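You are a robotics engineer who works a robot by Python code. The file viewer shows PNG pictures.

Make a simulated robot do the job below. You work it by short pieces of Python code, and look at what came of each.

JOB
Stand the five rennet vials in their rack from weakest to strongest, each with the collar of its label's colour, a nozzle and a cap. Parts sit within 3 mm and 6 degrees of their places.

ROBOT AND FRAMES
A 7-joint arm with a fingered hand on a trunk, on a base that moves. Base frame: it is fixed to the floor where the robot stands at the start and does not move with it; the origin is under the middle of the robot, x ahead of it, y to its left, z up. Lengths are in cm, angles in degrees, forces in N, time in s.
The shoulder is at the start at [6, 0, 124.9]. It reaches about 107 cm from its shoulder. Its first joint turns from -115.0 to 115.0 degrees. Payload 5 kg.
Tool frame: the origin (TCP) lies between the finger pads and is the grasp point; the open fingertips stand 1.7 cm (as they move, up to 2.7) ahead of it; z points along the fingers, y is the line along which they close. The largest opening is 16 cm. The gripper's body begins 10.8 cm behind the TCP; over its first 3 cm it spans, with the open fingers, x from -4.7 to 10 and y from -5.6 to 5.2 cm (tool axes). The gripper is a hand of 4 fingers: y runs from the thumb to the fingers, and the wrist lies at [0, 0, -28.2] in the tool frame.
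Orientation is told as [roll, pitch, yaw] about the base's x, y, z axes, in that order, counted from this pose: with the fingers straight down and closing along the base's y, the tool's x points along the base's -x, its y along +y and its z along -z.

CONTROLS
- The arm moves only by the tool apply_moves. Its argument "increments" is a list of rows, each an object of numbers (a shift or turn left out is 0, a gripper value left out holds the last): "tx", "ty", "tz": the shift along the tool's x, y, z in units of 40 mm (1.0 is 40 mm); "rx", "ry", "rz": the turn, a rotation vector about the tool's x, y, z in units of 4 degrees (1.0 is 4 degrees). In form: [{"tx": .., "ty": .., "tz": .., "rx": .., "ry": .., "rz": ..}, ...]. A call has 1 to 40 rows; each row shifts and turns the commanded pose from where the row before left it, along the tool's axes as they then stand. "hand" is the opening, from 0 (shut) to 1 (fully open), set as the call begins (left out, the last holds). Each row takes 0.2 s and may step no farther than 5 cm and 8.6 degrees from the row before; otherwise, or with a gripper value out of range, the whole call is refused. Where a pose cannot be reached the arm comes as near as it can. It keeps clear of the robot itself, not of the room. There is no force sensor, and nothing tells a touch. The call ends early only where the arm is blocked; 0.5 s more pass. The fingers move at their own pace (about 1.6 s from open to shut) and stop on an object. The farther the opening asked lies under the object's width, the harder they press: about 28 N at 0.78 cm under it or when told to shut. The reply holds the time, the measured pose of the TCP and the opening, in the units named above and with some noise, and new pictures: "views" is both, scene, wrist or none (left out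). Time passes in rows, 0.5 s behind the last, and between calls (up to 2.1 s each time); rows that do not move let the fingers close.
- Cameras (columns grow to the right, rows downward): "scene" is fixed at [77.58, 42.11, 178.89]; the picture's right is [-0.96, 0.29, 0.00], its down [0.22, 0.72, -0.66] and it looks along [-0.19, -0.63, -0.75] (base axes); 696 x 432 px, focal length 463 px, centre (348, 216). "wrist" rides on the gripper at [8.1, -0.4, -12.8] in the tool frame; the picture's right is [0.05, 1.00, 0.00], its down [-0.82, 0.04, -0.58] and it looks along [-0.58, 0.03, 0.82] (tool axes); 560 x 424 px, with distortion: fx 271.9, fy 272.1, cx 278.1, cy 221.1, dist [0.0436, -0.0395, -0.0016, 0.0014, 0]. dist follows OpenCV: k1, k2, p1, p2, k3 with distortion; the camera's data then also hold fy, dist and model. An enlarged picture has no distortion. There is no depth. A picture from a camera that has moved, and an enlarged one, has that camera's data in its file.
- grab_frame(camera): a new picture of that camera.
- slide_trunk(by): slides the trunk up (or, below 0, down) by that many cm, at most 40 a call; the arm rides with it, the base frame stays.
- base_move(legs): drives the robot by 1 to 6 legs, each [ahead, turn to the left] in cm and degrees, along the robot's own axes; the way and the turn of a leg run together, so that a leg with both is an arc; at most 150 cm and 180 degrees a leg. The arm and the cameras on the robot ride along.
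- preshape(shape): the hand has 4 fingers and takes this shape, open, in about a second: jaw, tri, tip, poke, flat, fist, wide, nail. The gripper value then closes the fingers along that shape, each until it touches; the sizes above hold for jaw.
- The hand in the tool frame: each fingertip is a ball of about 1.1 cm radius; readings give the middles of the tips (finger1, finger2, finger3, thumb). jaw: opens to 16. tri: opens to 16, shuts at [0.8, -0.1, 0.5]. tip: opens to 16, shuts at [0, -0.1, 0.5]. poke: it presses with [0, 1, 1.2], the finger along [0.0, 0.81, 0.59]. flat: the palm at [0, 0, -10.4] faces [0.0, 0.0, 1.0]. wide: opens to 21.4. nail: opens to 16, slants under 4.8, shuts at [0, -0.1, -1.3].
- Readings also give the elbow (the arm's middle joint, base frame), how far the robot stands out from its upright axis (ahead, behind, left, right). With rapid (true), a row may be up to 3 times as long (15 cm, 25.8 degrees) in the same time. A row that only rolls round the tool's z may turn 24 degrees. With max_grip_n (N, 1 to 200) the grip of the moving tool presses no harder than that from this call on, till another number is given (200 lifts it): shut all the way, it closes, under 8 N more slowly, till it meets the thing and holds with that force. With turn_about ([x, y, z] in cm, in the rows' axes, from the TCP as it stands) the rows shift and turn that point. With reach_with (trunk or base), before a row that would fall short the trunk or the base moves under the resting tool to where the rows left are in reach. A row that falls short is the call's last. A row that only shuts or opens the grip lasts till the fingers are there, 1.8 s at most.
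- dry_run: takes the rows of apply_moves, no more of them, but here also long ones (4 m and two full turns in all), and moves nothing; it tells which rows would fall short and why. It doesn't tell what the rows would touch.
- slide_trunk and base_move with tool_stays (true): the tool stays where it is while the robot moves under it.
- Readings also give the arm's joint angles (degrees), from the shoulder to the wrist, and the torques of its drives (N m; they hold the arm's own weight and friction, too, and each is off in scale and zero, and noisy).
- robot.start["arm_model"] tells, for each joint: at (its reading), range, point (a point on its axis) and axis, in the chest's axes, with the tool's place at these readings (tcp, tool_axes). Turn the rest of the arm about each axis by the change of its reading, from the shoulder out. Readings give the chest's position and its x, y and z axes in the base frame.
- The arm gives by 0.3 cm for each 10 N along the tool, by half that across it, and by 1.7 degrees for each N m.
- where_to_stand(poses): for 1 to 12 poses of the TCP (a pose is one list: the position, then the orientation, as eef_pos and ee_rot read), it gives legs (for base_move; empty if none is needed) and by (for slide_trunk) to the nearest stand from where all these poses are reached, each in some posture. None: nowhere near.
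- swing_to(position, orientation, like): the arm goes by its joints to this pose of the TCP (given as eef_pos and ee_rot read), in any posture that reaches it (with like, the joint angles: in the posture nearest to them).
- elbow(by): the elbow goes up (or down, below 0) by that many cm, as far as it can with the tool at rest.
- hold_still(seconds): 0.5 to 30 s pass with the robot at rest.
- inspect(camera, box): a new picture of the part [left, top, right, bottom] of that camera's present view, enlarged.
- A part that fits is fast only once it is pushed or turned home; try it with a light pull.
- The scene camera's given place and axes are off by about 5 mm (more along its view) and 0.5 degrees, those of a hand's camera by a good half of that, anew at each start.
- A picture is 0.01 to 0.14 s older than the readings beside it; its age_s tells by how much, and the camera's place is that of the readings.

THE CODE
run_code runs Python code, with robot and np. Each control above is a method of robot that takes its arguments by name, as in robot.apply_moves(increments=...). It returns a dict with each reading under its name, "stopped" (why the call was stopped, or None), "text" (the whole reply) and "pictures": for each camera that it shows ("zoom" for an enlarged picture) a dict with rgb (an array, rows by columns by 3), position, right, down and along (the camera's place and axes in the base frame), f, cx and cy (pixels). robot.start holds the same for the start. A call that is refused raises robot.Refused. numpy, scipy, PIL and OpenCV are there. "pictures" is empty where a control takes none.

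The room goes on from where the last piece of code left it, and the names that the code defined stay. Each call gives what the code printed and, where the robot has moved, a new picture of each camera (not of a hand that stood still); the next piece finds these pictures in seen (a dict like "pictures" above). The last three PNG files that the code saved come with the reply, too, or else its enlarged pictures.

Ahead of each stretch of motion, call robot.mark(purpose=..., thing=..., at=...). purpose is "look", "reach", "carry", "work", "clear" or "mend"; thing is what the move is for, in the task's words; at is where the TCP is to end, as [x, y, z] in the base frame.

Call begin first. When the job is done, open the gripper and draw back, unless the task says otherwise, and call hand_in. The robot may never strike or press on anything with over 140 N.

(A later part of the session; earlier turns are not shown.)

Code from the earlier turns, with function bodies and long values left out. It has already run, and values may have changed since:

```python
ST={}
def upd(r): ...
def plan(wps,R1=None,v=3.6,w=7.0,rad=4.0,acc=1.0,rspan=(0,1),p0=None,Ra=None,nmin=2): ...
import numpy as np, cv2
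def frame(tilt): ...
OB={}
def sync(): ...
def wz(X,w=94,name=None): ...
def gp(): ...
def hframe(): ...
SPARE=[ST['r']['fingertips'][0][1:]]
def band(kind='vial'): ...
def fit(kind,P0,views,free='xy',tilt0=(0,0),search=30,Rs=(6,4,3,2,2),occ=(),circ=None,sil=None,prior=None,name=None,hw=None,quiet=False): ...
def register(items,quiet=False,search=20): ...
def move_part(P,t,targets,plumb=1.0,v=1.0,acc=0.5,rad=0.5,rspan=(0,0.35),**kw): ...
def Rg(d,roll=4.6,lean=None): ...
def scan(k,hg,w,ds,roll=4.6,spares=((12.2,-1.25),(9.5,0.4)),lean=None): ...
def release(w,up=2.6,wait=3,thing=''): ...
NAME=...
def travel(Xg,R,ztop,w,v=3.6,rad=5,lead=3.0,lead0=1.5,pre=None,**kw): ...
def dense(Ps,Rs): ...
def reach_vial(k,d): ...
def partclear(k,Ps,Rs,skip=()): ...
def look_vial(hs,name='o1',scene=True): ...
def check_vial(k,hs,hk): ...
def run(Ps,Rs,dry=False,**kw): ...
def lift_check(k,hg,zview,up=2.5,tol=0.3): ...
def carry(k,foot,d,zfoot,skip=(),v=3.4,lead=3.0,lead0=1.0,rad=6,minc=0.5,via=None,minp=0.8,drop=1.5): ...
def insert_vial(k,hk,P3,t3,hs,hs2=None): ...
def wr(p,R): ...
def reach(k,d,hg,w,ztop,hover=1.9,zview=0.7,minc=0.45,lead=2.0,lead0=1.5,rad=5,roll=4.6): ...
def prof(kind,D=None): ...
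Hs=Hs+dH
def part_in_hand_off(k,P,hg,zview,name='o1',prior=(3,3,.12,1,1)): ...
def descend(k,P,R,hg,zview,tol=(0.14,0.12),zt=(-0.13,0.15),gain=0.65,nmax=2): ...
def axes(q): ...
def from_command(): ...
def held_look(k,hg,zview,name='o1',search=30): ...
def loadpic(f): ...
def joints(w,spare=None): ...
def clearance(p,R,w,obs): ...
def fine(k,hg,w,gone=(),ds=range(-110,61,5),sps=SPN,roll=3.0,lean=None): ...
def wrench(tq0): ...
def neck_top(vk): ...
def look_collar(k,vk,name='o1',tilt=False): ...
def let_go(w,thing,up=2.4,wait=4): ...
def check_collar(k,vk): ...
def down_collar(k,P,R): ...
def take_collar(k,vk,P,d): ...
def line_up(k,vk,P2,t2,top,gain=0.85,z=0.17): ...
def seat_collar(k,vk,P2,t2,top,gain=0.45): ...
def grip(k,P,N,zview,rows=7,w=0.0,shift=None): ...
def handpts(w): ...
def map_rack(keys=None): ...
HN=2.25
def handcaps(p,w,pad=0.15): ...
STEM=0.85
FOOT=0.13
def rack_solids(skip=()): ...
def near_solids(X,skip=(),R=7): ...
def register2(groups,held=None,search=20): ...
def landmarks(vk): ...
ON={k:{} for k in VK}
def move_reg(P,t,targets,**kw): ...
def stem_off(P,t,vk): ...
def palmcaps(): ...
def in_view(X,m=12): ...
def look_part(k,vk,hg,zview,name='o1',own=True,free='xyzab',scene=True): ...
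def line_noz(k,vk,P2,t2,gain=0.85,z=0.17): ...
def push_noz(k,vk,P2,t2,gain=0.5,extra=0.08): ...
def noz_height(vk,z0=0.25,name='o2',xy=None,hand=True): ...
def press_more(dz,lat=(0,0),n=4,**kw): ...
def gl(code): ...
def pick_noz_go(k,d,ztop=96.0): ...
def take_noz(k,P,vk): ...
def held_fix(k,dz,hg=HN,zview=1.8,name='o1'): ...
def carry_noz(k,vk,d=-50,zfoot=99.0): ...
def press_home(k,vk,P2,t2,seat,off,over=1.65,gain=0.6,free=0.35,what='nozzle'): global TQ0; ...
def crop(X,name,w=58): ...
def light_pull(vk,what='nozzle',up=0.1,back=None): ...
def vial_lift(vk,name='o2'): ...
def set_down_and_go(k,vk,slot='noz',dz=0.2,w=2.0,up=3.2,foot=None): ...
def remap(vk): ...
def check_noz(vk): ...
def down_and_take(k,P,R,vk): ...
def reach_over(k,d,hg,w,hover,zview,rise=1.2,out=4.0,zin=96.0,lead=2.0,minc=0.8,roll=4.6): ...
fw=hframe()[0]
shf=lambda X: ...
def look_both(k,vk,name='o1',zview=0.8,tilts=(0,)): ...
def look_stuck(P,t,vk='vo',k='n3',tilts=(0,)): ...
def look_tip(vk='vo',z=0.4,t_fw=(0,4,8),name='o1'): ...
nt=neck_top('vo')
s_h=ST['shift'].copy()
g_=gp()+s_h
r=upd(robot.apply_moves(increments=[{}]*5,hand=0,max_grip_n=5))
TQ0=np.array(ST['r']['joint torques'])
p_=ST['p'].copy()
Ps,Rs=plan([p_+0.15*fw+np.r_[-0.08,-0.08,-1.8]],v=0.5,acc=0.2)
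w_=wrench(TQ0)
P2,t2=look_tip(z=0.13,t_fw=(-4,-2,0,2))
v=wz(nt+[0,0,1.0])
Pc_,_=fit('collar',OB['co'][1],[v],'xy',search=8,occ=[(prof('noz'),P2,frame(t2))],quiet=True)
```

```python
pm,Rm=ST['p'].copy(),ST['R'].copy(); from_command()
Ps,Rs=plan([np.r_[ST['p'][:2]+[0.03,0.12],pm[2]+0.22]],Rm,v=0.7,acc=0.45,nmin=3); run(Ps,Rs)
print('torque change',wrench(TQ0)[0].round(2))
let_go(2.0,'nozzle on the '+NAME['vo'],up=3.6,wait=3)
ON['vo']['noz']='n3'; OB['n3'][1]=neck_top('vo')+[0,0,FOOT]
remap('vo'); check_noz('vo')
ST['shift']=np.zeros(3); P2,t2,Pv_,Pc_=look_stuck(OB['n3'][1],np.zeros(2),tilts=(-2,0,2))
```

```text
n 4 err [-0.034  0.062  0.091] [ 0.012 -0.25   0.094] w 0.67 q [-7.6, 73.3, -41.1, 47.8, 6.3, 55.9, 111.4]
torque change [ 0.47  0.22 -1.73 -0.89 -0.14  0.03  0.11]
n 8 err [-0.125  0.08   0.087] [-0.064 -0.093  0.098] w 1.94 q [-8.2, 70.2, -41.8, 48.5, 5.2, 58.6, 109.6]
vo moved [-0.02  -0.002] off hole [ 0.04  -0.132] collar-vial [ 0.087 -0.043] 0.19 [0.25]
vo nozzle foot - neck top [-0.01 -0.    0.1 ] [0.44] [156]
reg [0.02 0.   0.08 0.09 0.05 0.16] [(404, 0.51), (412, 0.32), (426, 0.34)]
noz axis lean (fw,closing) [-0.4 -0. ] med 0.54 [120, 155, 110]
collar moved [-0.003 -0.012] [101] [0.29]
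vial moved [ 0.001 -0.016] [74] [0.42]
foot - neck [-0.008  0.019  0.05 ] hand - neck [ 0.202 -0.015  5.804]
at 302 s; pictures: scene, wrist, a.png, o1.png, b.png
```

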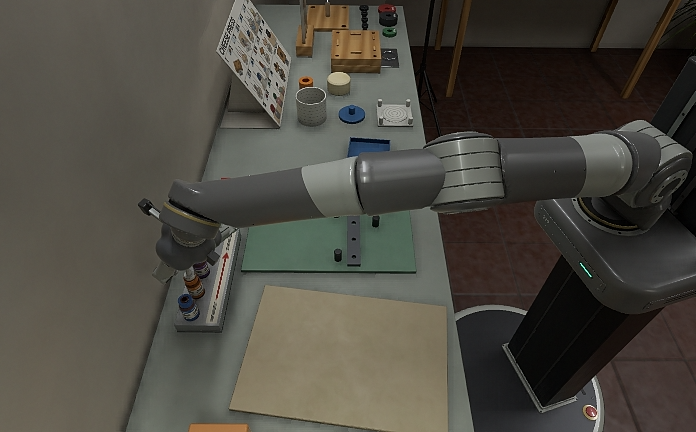

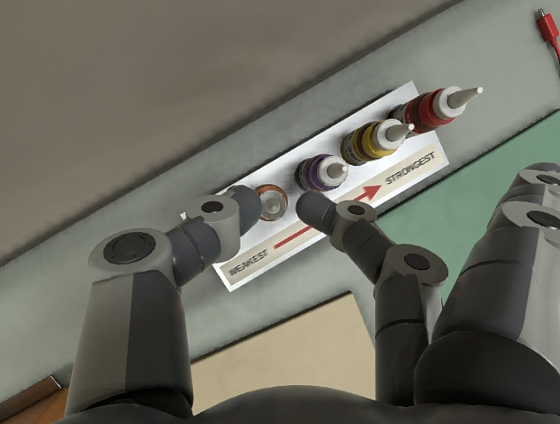

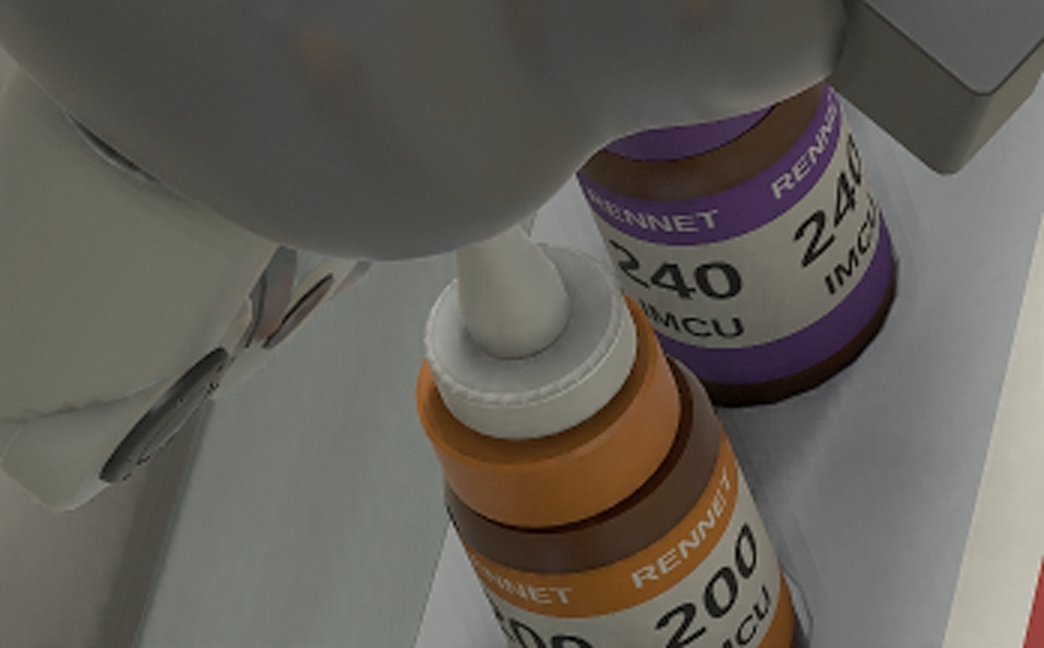

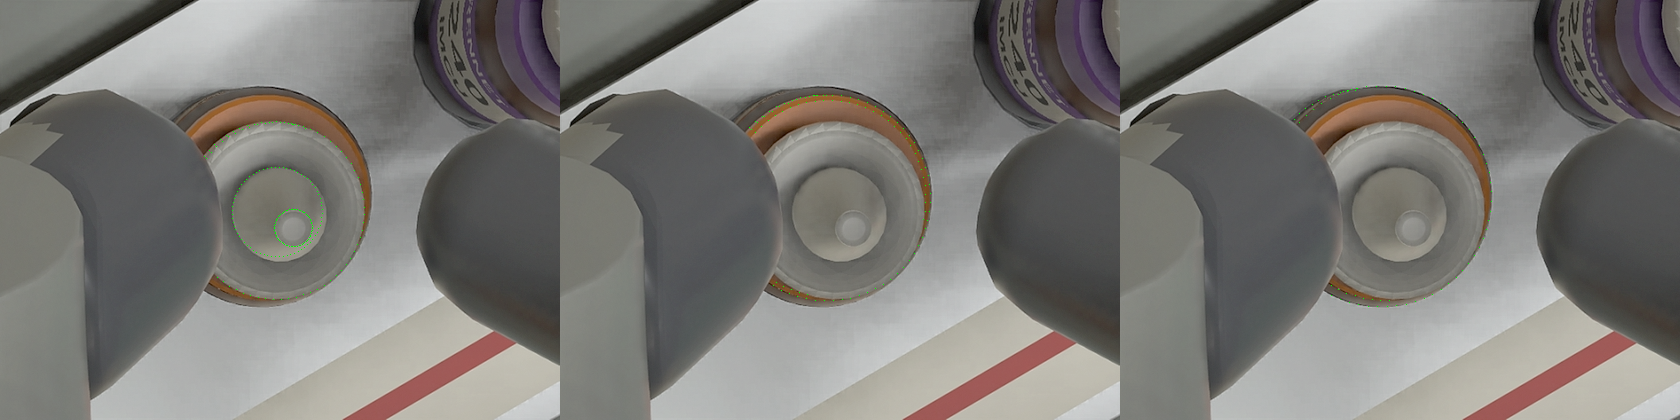

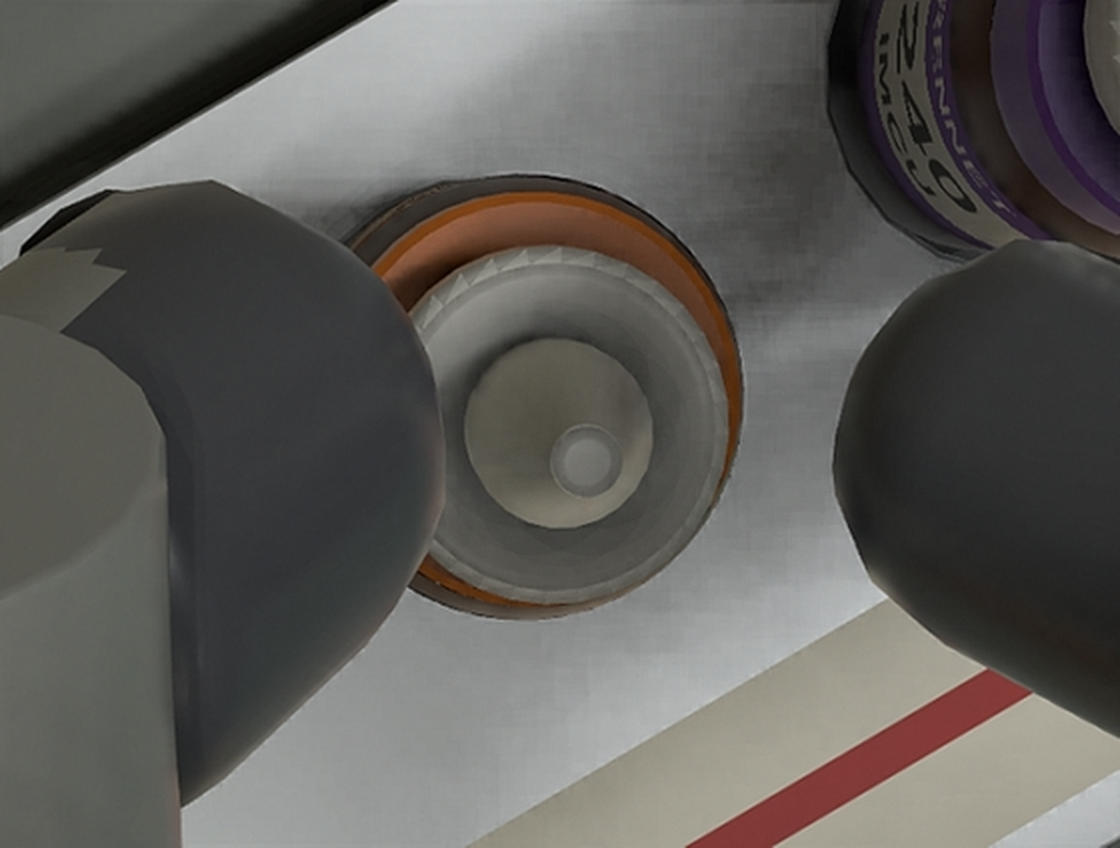

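```python
PK,RK=reach_over('n4',-42,HN,2.0,2.4,1.8,rise=0.9)
```

```text
clear (1.11, 'n4', 50)
17 every row is in reach
n 17 err [ 0.136  0.166 -0.112] [ 0.063  0.187 -0.407] w 1.97 q [33.4, 34.7, -7.5, 128.2, 11.9, -10.8, 86.0]
noz P [ 50.218 -36.721  88.104] tilt [0. 0.] d [ 0.064  0.017 -0.028] sd [0.01 0.01 0.07] med [0.48] n [206]
off [ 0.048  0.155 -2.314]
at 305 s; pictures: scene, wrist, o1.png
```

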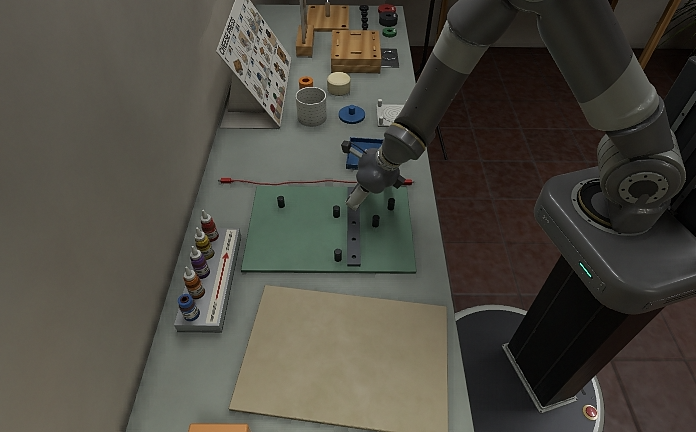

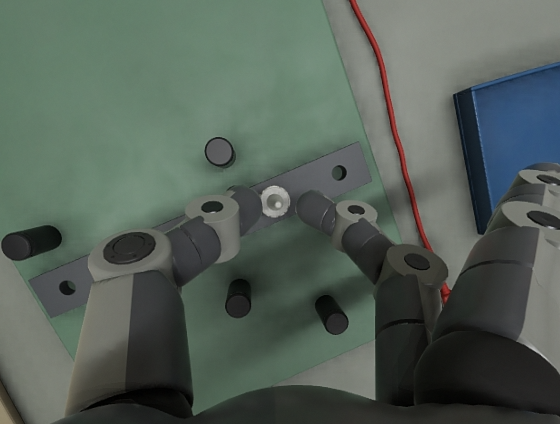

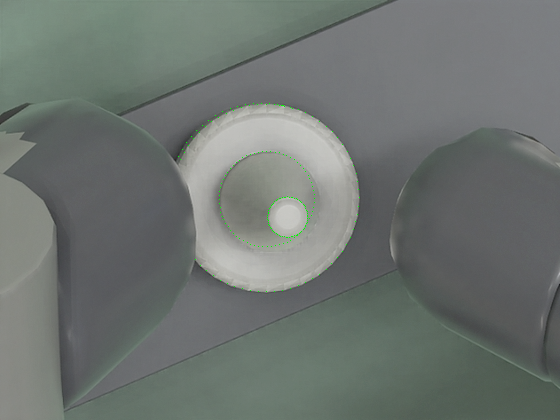

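```python
P2,t2=down_and_take('n4',PK,RK,'vb')
```

```text
n 4 err [-0.142 -0.132  0.197] [0.056 0.212 0.094] w 1.97 q [35.2, 38.2, -6.1, 127.6, 10.9, -14.2, 87.7]
noz P [ 50.202 -36.854  88.18 ] tilt [0. 0.] d [-0.016 -0.133  0.048] sd [0.01 0.01 0.07] med [0.66] n [207]
off [ 0.096 -0.084 -0.119]
w 0.52 [[2.93, 10.56, 0.04], [-0.01, 1.16, 0.59], [-2.99, 10.13, 0.25], [-0.01, -1.74, 0.38]] 309.0
noz P [ 50.127 -36.92   88.028] tilt [-0.7  0.4] d [-0.076 -0.067 -0.152] sd [0.03 0.03 0.22 0.47 0.35] med [0.51] n [146]
n 5 err [-0.133  0.047 -0.141] [-0.01  -0.027  0.007] w 0.52 q [34.6, 34.6, -6.9, 128.4, 10.4, -10.9, 86.3]
noz P [ 49.997 -36.882  90.149] tilt [-0.8 -0. ] d [ 0.002 -0.008 -0.138] sd [0.03 0.02 0.16 0.4  0.34] med [0.31] n [144]
grip point in tool [ 0.059 -0.109  0.985] w 0.52 [-0.01, 1.16, 0.59] [-0.01, -1.74, 0.38]
noz P [ 50.015 -36.862  90.361] tilt [-0.5  0.2] d [-0.003  0.013  0.   ] sd [0.02 0.02 0.34 0.32] med [0.51] n [149]
grip point in tool [ 0.168 -0.116  0.802]
at 310 s; pictures: scene, wrist, o2.png, o1.png
```

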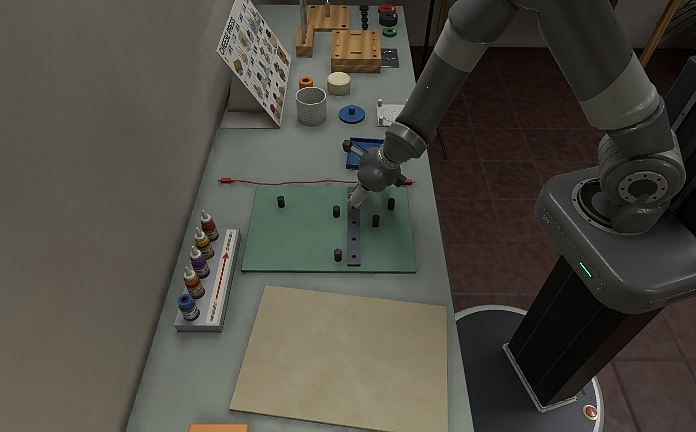

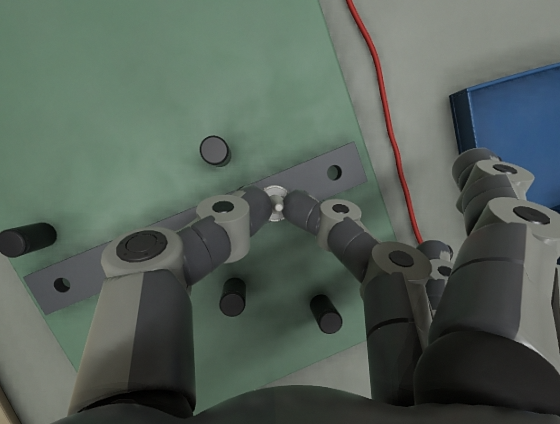

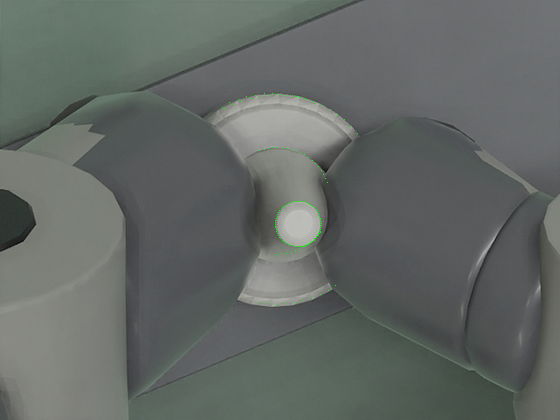

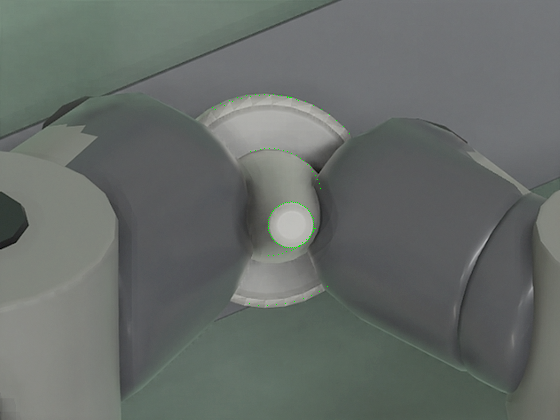

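```python
carry('n4',neck_top('vb')+[-0.3,0,STEM+0.85],-50,99.2,skip=('vb','cb'),lead=1.0,lead0=1.0,rad=5,minc=0.45,minp=0.6,drop=1.0)
P2,t2=look_part('n4','vb',HN,1.8); print('stem end - mouth',stem_off(P2,t2,'vb'),'tq',ST['r']['joint torques'])
```

```text
clear hand (2.37, 'vb', 62) part (1.95, 'n3')
21 every row is in reach
n 21 err [0.145 0.059 0.283] [-0.068 -0.44   0.496] w 0.56 q [-10.2, 72.6, -40.1, 44.0, 2.0, 62.4, 113.8]
reg [ 0.01 -0.02 -0.    0.09  0.06  0.08] [(114, 0.42), (399, 0.36), (431, 0.53), (409, 0.35), (308, 0.4)]
noz tilt [ 0.  -0.6] med 0.72 in tool [ 0.194 -0.109  0.814]
scene: no view
stem end - mouth [-0.085 -0.023  1.135] tq [0.22, -43.21, -7.44, -11.93, -0.4, -0.57, -0.05]
at 315 s; pictures: scene, wrist, o1.png
```

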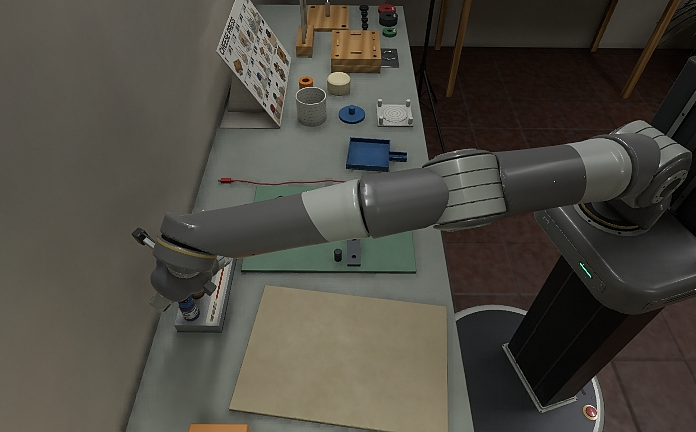

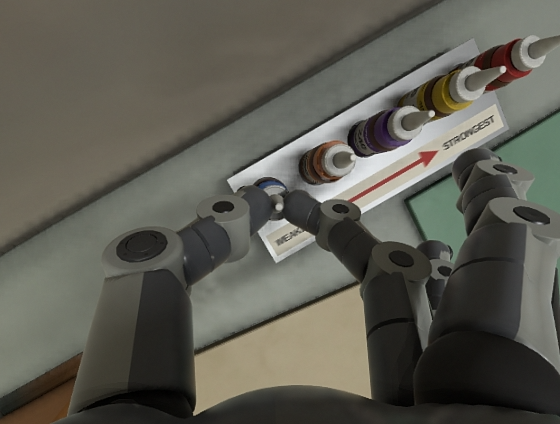

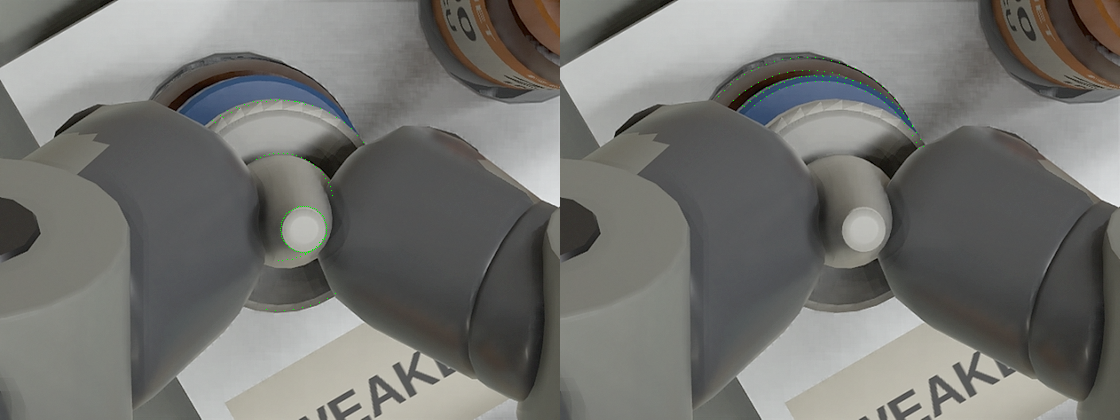

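```python
P2,t2=line_noz('n4','vb',P2,t2,gain=1.1,z=0.18); print(ST['r']['joint torques'])
```

```text
n 4 err [-0.045  0.058  0.048] [-0.007  0.088 -0.424] w 0.56 q [-10.2, 73.5, -40.2, 43.7, 2.3, 62.0, 114.7]
reg [ 0.12 -0.06  0.06  0.05 -0.03  0.12] [(118, 0.34), (405, 0.35), (424, 0.57), (372, 0.38), (299, 0.38)]
noz tilt [ 0.1 -0.5] med 0.71 in tool [ 0.195 -0.107  0.818]
scene: no view
stem end - mouth [-0.106 -0.012  0.17 ]
[1.21, -42.3, -8.63, -10.51, -0.42, -0.46, 0.0]
at 316 s; pictures: scene, wrist, o1.png
```

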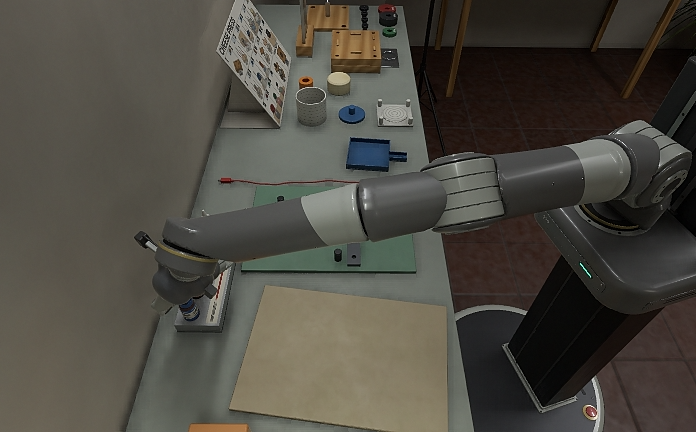

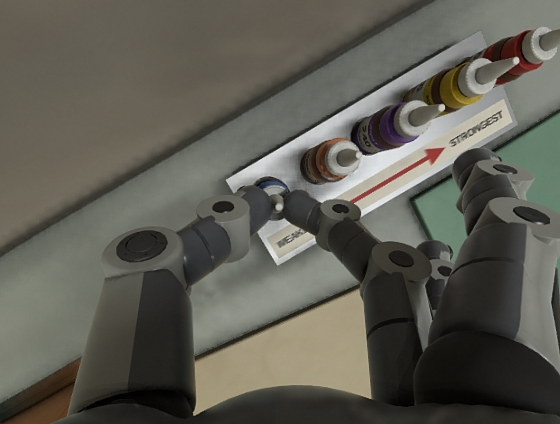

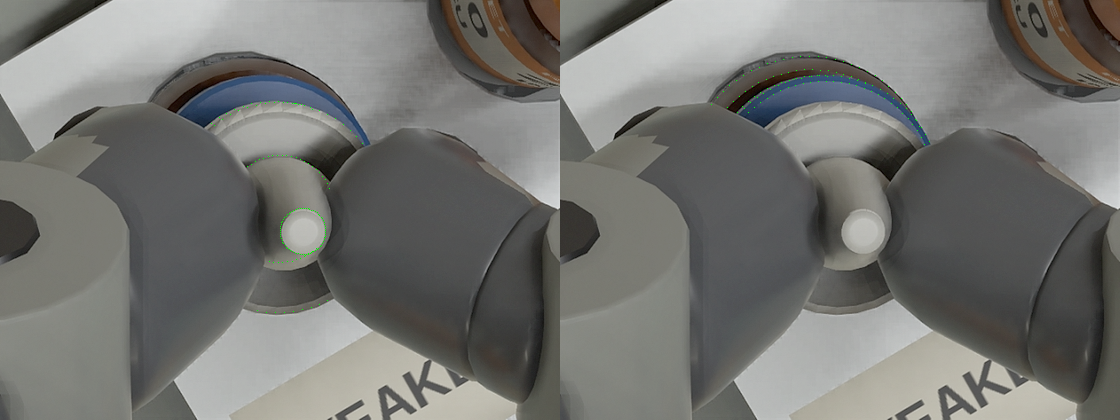

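```python
P2,t2=line_noz('n4','vb',P2,t2,gain=0.9,z=0.09); print(ST['r']['joint torques'])
```

```text
n 1 err [-0.102 -0.11  -0.01 ] [ 0.001 -0.011 -0.031] w 0.56 q [-10.0, 73.8, -40.2, 43.1, 2.1, 62.3, 114.7]
reg [-0.04 -0.05 -0.    0.1   0.    0.08] [(111, 0.35), (410, 0.36), (430, 0.58), (357, 0.38), (295, 0.37)]
noz tilt [ 0.  -0.7] med 0.63 in tool [ 0.184 -0.107  0.829]
scene: no view
stem end - mouth [ 0.021 -0.019  0.11 ]
[1.3, -43.04, -7.74, -10.49, -0.4, -0.56, -0.06]
at 317 s; pictures: scene, wrist, o1.png
```

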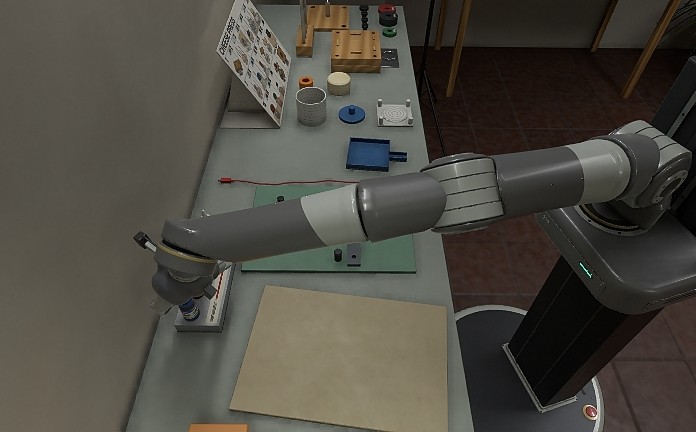

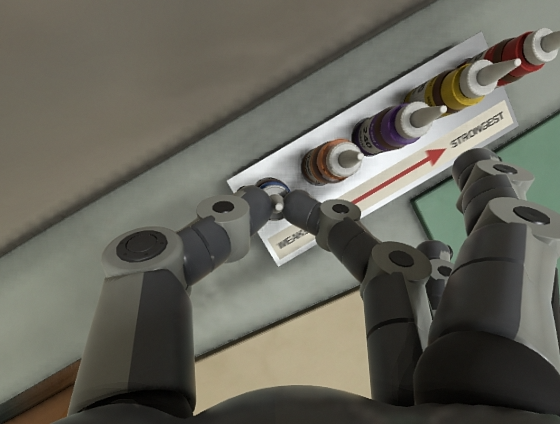

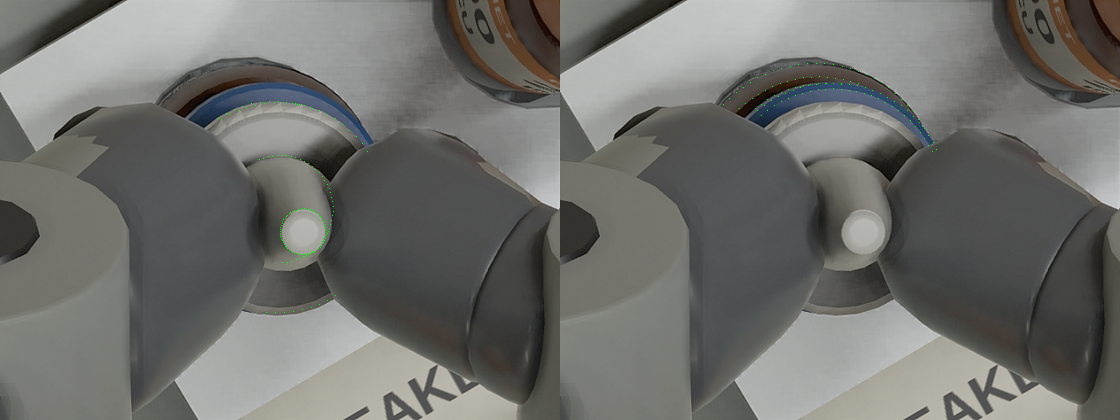

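```python
LAT=np.array([-0.09,-0.08]); SEAT4=None
press_home('n4','vb',P2,t2,neck_top('vb')[2]+FOOT,stem_off(P2,t2,'vb'),over=0.45,gain=0.0)
P2,t2=look_tip('vb',z=0.55,t_fw=(-4,-2,0,2,4))
```

```text
n 5 err [0.152 0.07  0.635] [-0.17  -0.41  -0.057] w 0.67 q [-10.0, 74.5, -40.2, 42.8, 2.4, 61.5, 115.4]
force [-1.71  9.08  2.46  3.47  1.06  0.64  0.03] 11.0 [0.05, 1.22, 0.6] [-0.01, -1.61, 0.33] above nominal seat [0.13 0.05 0.18]
reg [ 0.01 -0.03  0.04  0.05  0.03  0.05] [(402, 0.38), (430, 0.57), (321, 0.39), (285, 0.37)]
  score 99 foot [ 0.04 -0.05  0.57] lean [-1.2  1.8] 0.68
  score 94 foot [ 0.12 -0.02  0.52] lean [-2.8  1.4] 0.72
  score 91 foot [ 0.12 -0.02  0.52] lean [-2.8  1.5] 0.75
hand - neck [-0.105 -0.027  2.72 ]
at 318 s; pictures: scene, wrist, o1.png
```

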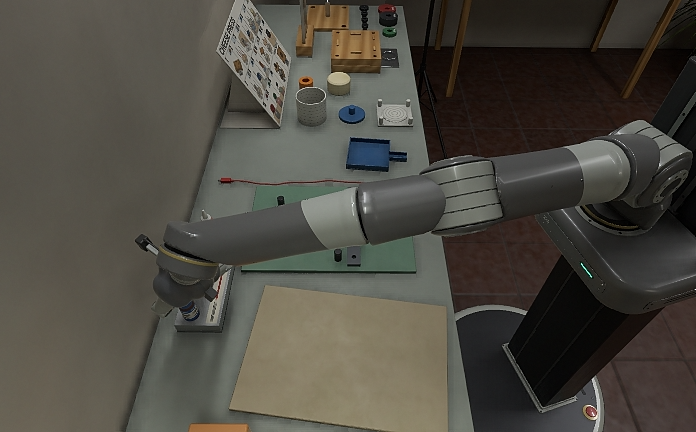

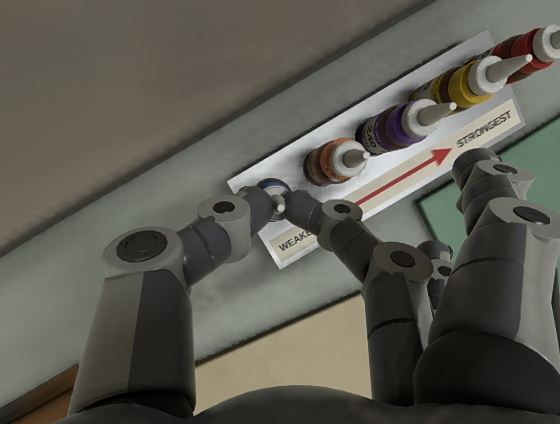

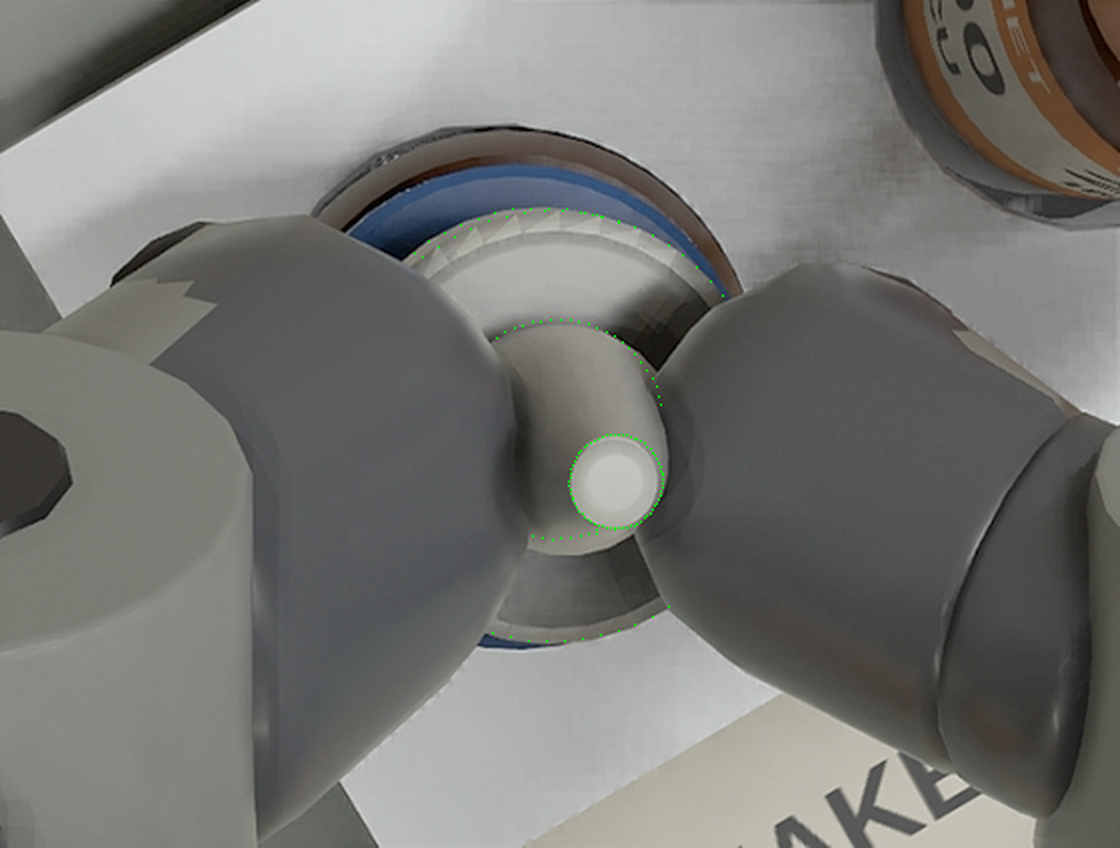

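```python
press_more(1.4,lat=(-0.04,-0.09),n=5)
print('above nominal seat',(ST['p']-ST['seatp']).round(2))
P2,t2=look_tip('vb',z=0.13,t_fw=(-4,-2,0,2,4))
```

```text
n 5 err [0.131 0.045 1.148] [-0.323 -0.602  0.084] w 0.82 q [-10.1, 75.0, -40.0, 43.3, 2.8, 60.1, 116.0]
force [ 1.56 16.3   5.68  6.01  1.45  1.17 -0.11] 19.0 [0.05, 1.22, 0.6] [0.05, -1.56, 0.33] [93.28, -15.8, 97.44]
above nominal seat [ 0.07 -0.07 -0.7 ]
reg [-0.05  0.06 -0.03 -0.01 -0.    0.03] [(405, 0.42), (403, 0.46), (304, 0.31)]
  score 89 foot [0.04 0.04 0.12] lean [-0.6 -0.1] 0.63
  score 88 foot [0.06 0.03 0.12] lean [-2.4  0.9] 0.65
  score 87 foot [0.06 0.03 0.12] lean [-2.4  0.9] 0.66
hand - neck [-0.148  0.022  1.911]
at 319 s; pictures: scene, wrist, o1.png
```

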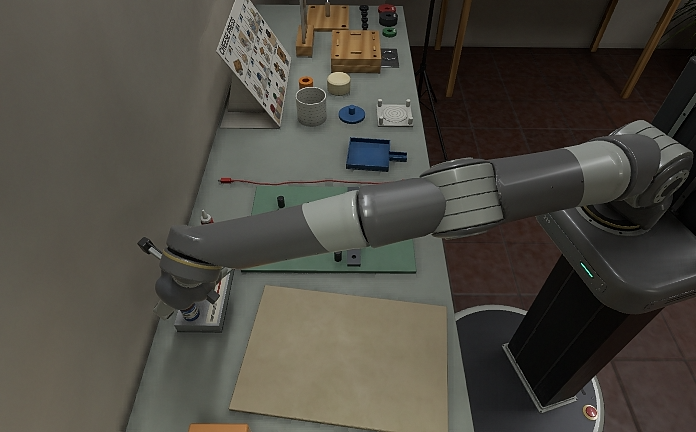

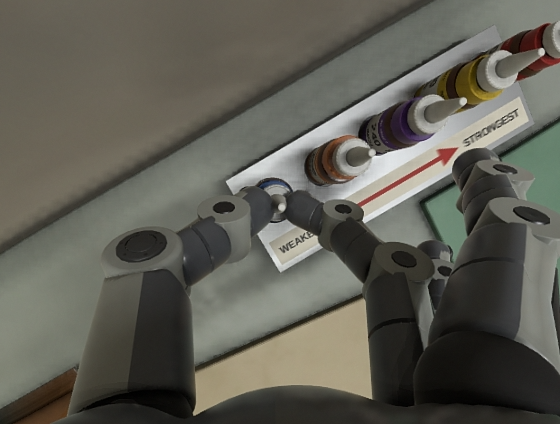

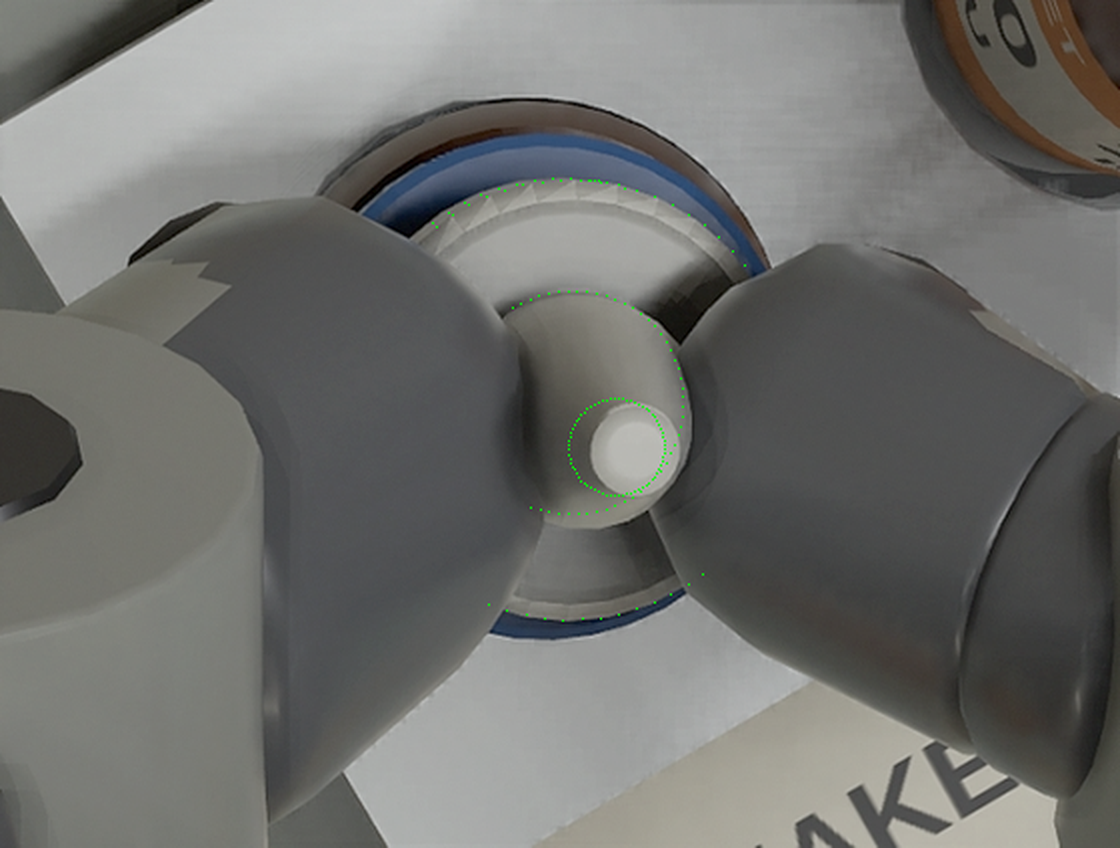

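```python
press_more(0.4,lat=(0,0),n=2)
print('above nominal seat',(ST['p']-ST['seatp']).round(2))
P2,t2=look_tip('vb',z=0.13,t_fw=(-2,0,2),name='o2')
a=crop(OB['vb'][1]+[0,0,6],'a')
light_pull('vb',up=-0.05,back=np.array([0.06,0.1]))
b=crop(OB['vb'][1]+[0,0,6],'b')
```

```text
n 2 err [0.244 0.329 1.546] [-0.404 -0.65   0.205] w 0.91 q [-10.1, 75.3, -40.1, 43.1, 2.8, 60.0, 116.2]
force [-0.05 23.1   7.85  8.9   2.07  1.71  0.03] 27.4 [-0.02, 1.3, 0.48] [0.05, -1.56, 0.33] [93.32, -15.78, 97.39]
above nominal seat [ 0.18  0.22 -0.7 ]
reg [ 0.15 -0.09  0.04  0.03  0.06  0.13] [(405, 0.36), (415, 0.72), (309, 0.4)]
  score 104 foot [ 0.04 -0.01  0.12] lean [-0.5  1.9] 0.5
  score 100 foot [ 0.04 -0.    0.1 ] lean [-0.4  1.5] 0.67
  score 83 foot [0.16 0.05 0.14] lean [-2.5  0.8] 0.67
hand - neck [-0.133 -0.026  1.845]
n 5 err [ 0.126  0.091 -0.062] [ 0.181  0.339 -0.141] w 0.64 q [-10.2, 74.4, -40.2, 43.4, 2.6, 60.9, 115.6]
torque change [ 0.39 -0.97 -1.35 -1.05 -0.26  0.17  0.  ] [0.01, 1.16, 0.59] [-0.06, -1.54, 0.4]
at 321 s; pictures: scene, wrist, o2.png, a.png, b.png
```

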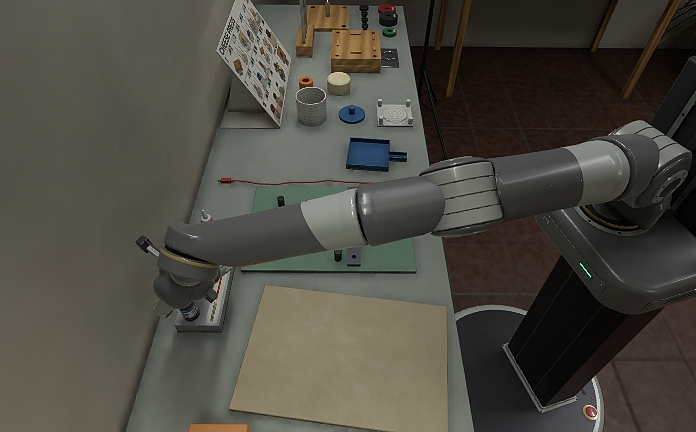

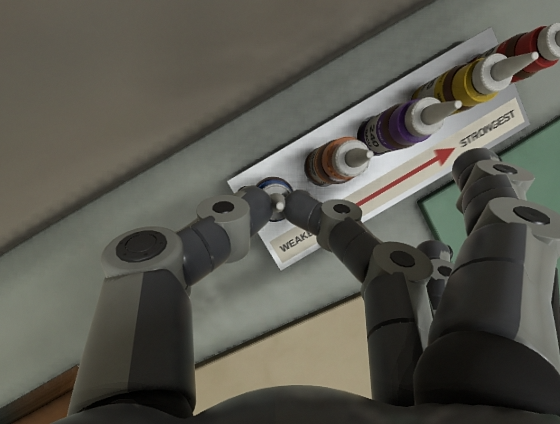

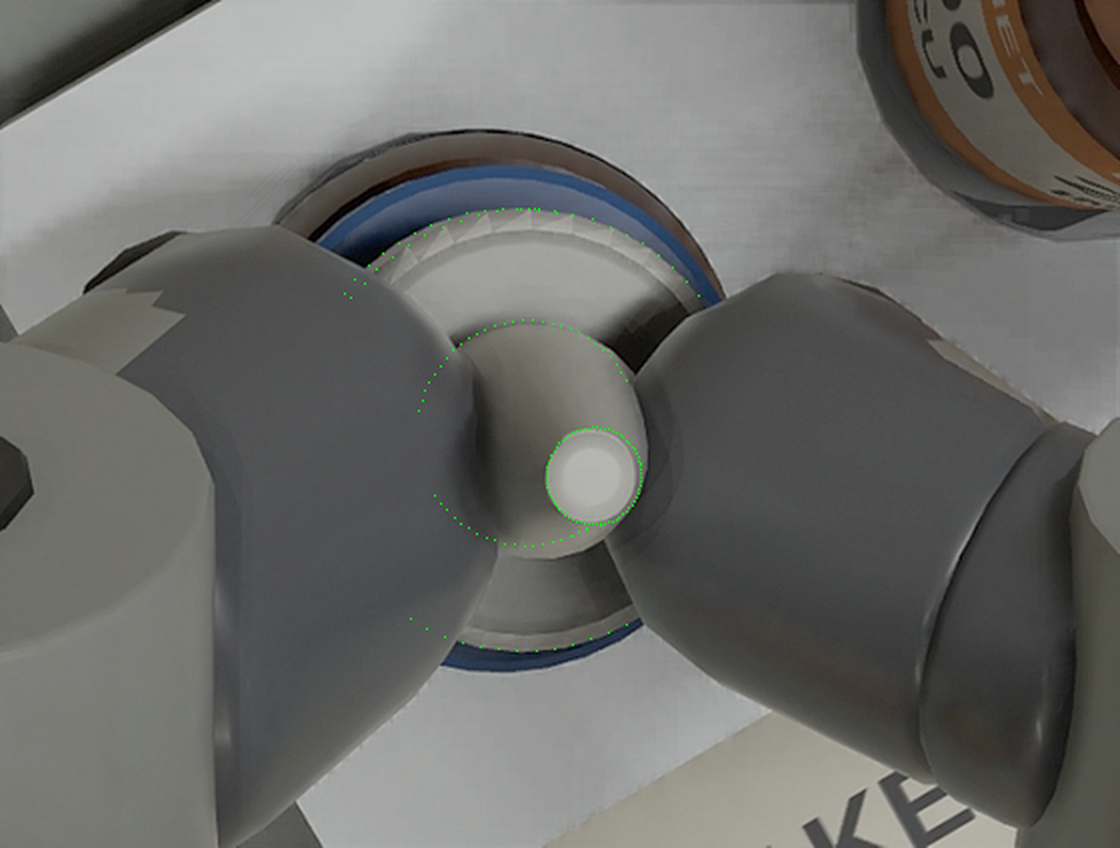

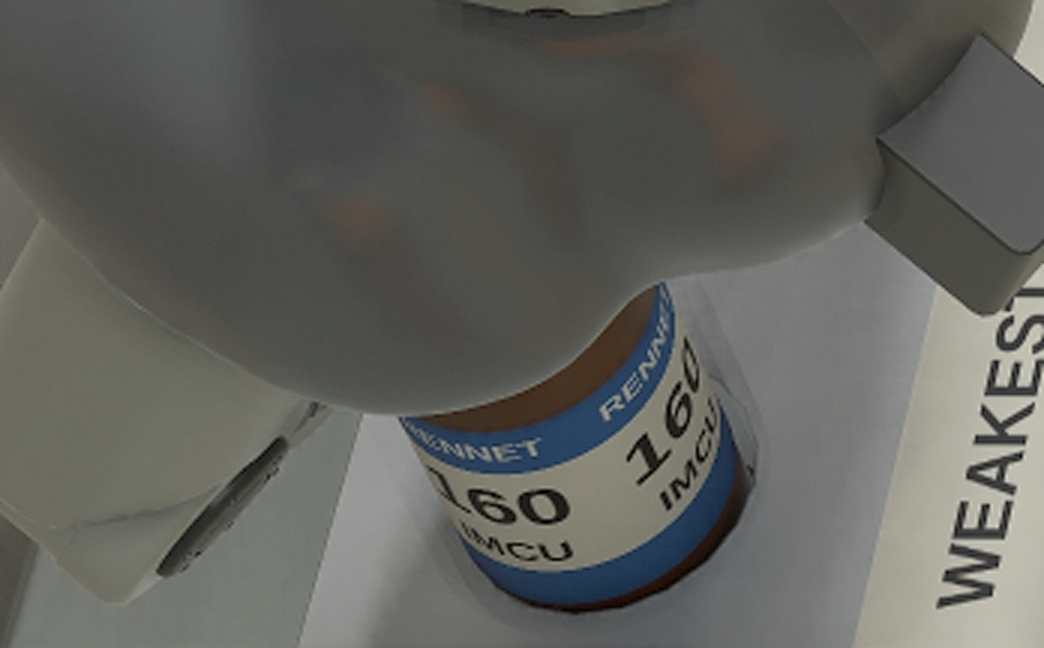

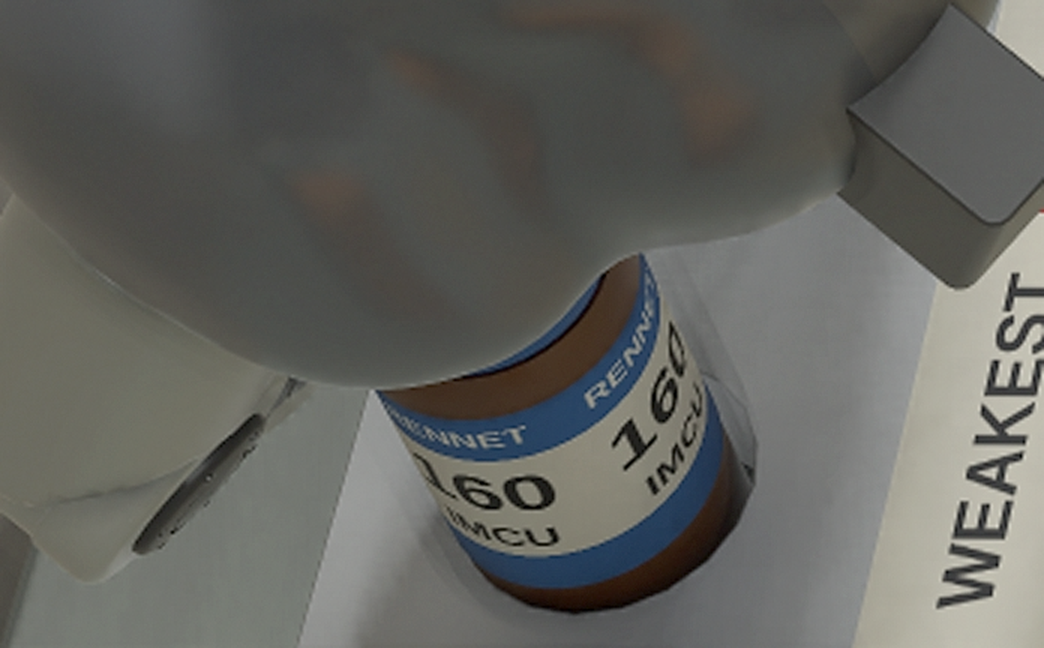

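```python
from_command(); run(np.array([ST['p']+[-0.06,-0.03,-0.33]]),[ST['R']],quiet=True)
let_go(2.0,'nozzle on the '+NAME['vb'],up=3.4,wait=3)
ON['vb']['noz']='n4'; OB['n4'][1]=neck_top('vb')+[0,0,FOOT]
remap('vb'); check_noz('vb')
ST['shift']=np.zeros(3); P2,t2,Pv_,Pc_=look_stuck(OB['n4'][1],np.zeros(2),vk='vb',k='n4',tilts=(-2,0,2))
```

```text
n 8 err [-0.034 -0.103  0.129] [-0.02  -0.024 -0.073] w 1.98 q [-10.6, 71.7, -40.6, 44.3, 1.7, 63.0, 114.0]
vb moved [ 0.028 -0.152] off hole [ 0.087 -0.074] collar-vial [-0.007  0.049] 0.5 [0.17]
vb nozzle foot - neck top [-0.01 -0.    0.07] [0.39] [54]
reg [ 0.06 -0.02  0.06  0.06  0.02  0.05] [(414, 0.39), (431, 0.63), (416, 0.3), (389, 0.36)]
noz axis lean (fw,closing) [-2.   0.2] med 0.56 [126, 125, 96]
collar moved [ 0.01  -0.006] [126] [0.27]
vial moved [-0.006  0.011] [81] [0.38]
foot - neck [-0.006  0.025  0.069] hand - neck [-0.328  0.001  5.543]
at 324 s; pictures: scene, wrist, a.png, o1.png, b.png
```

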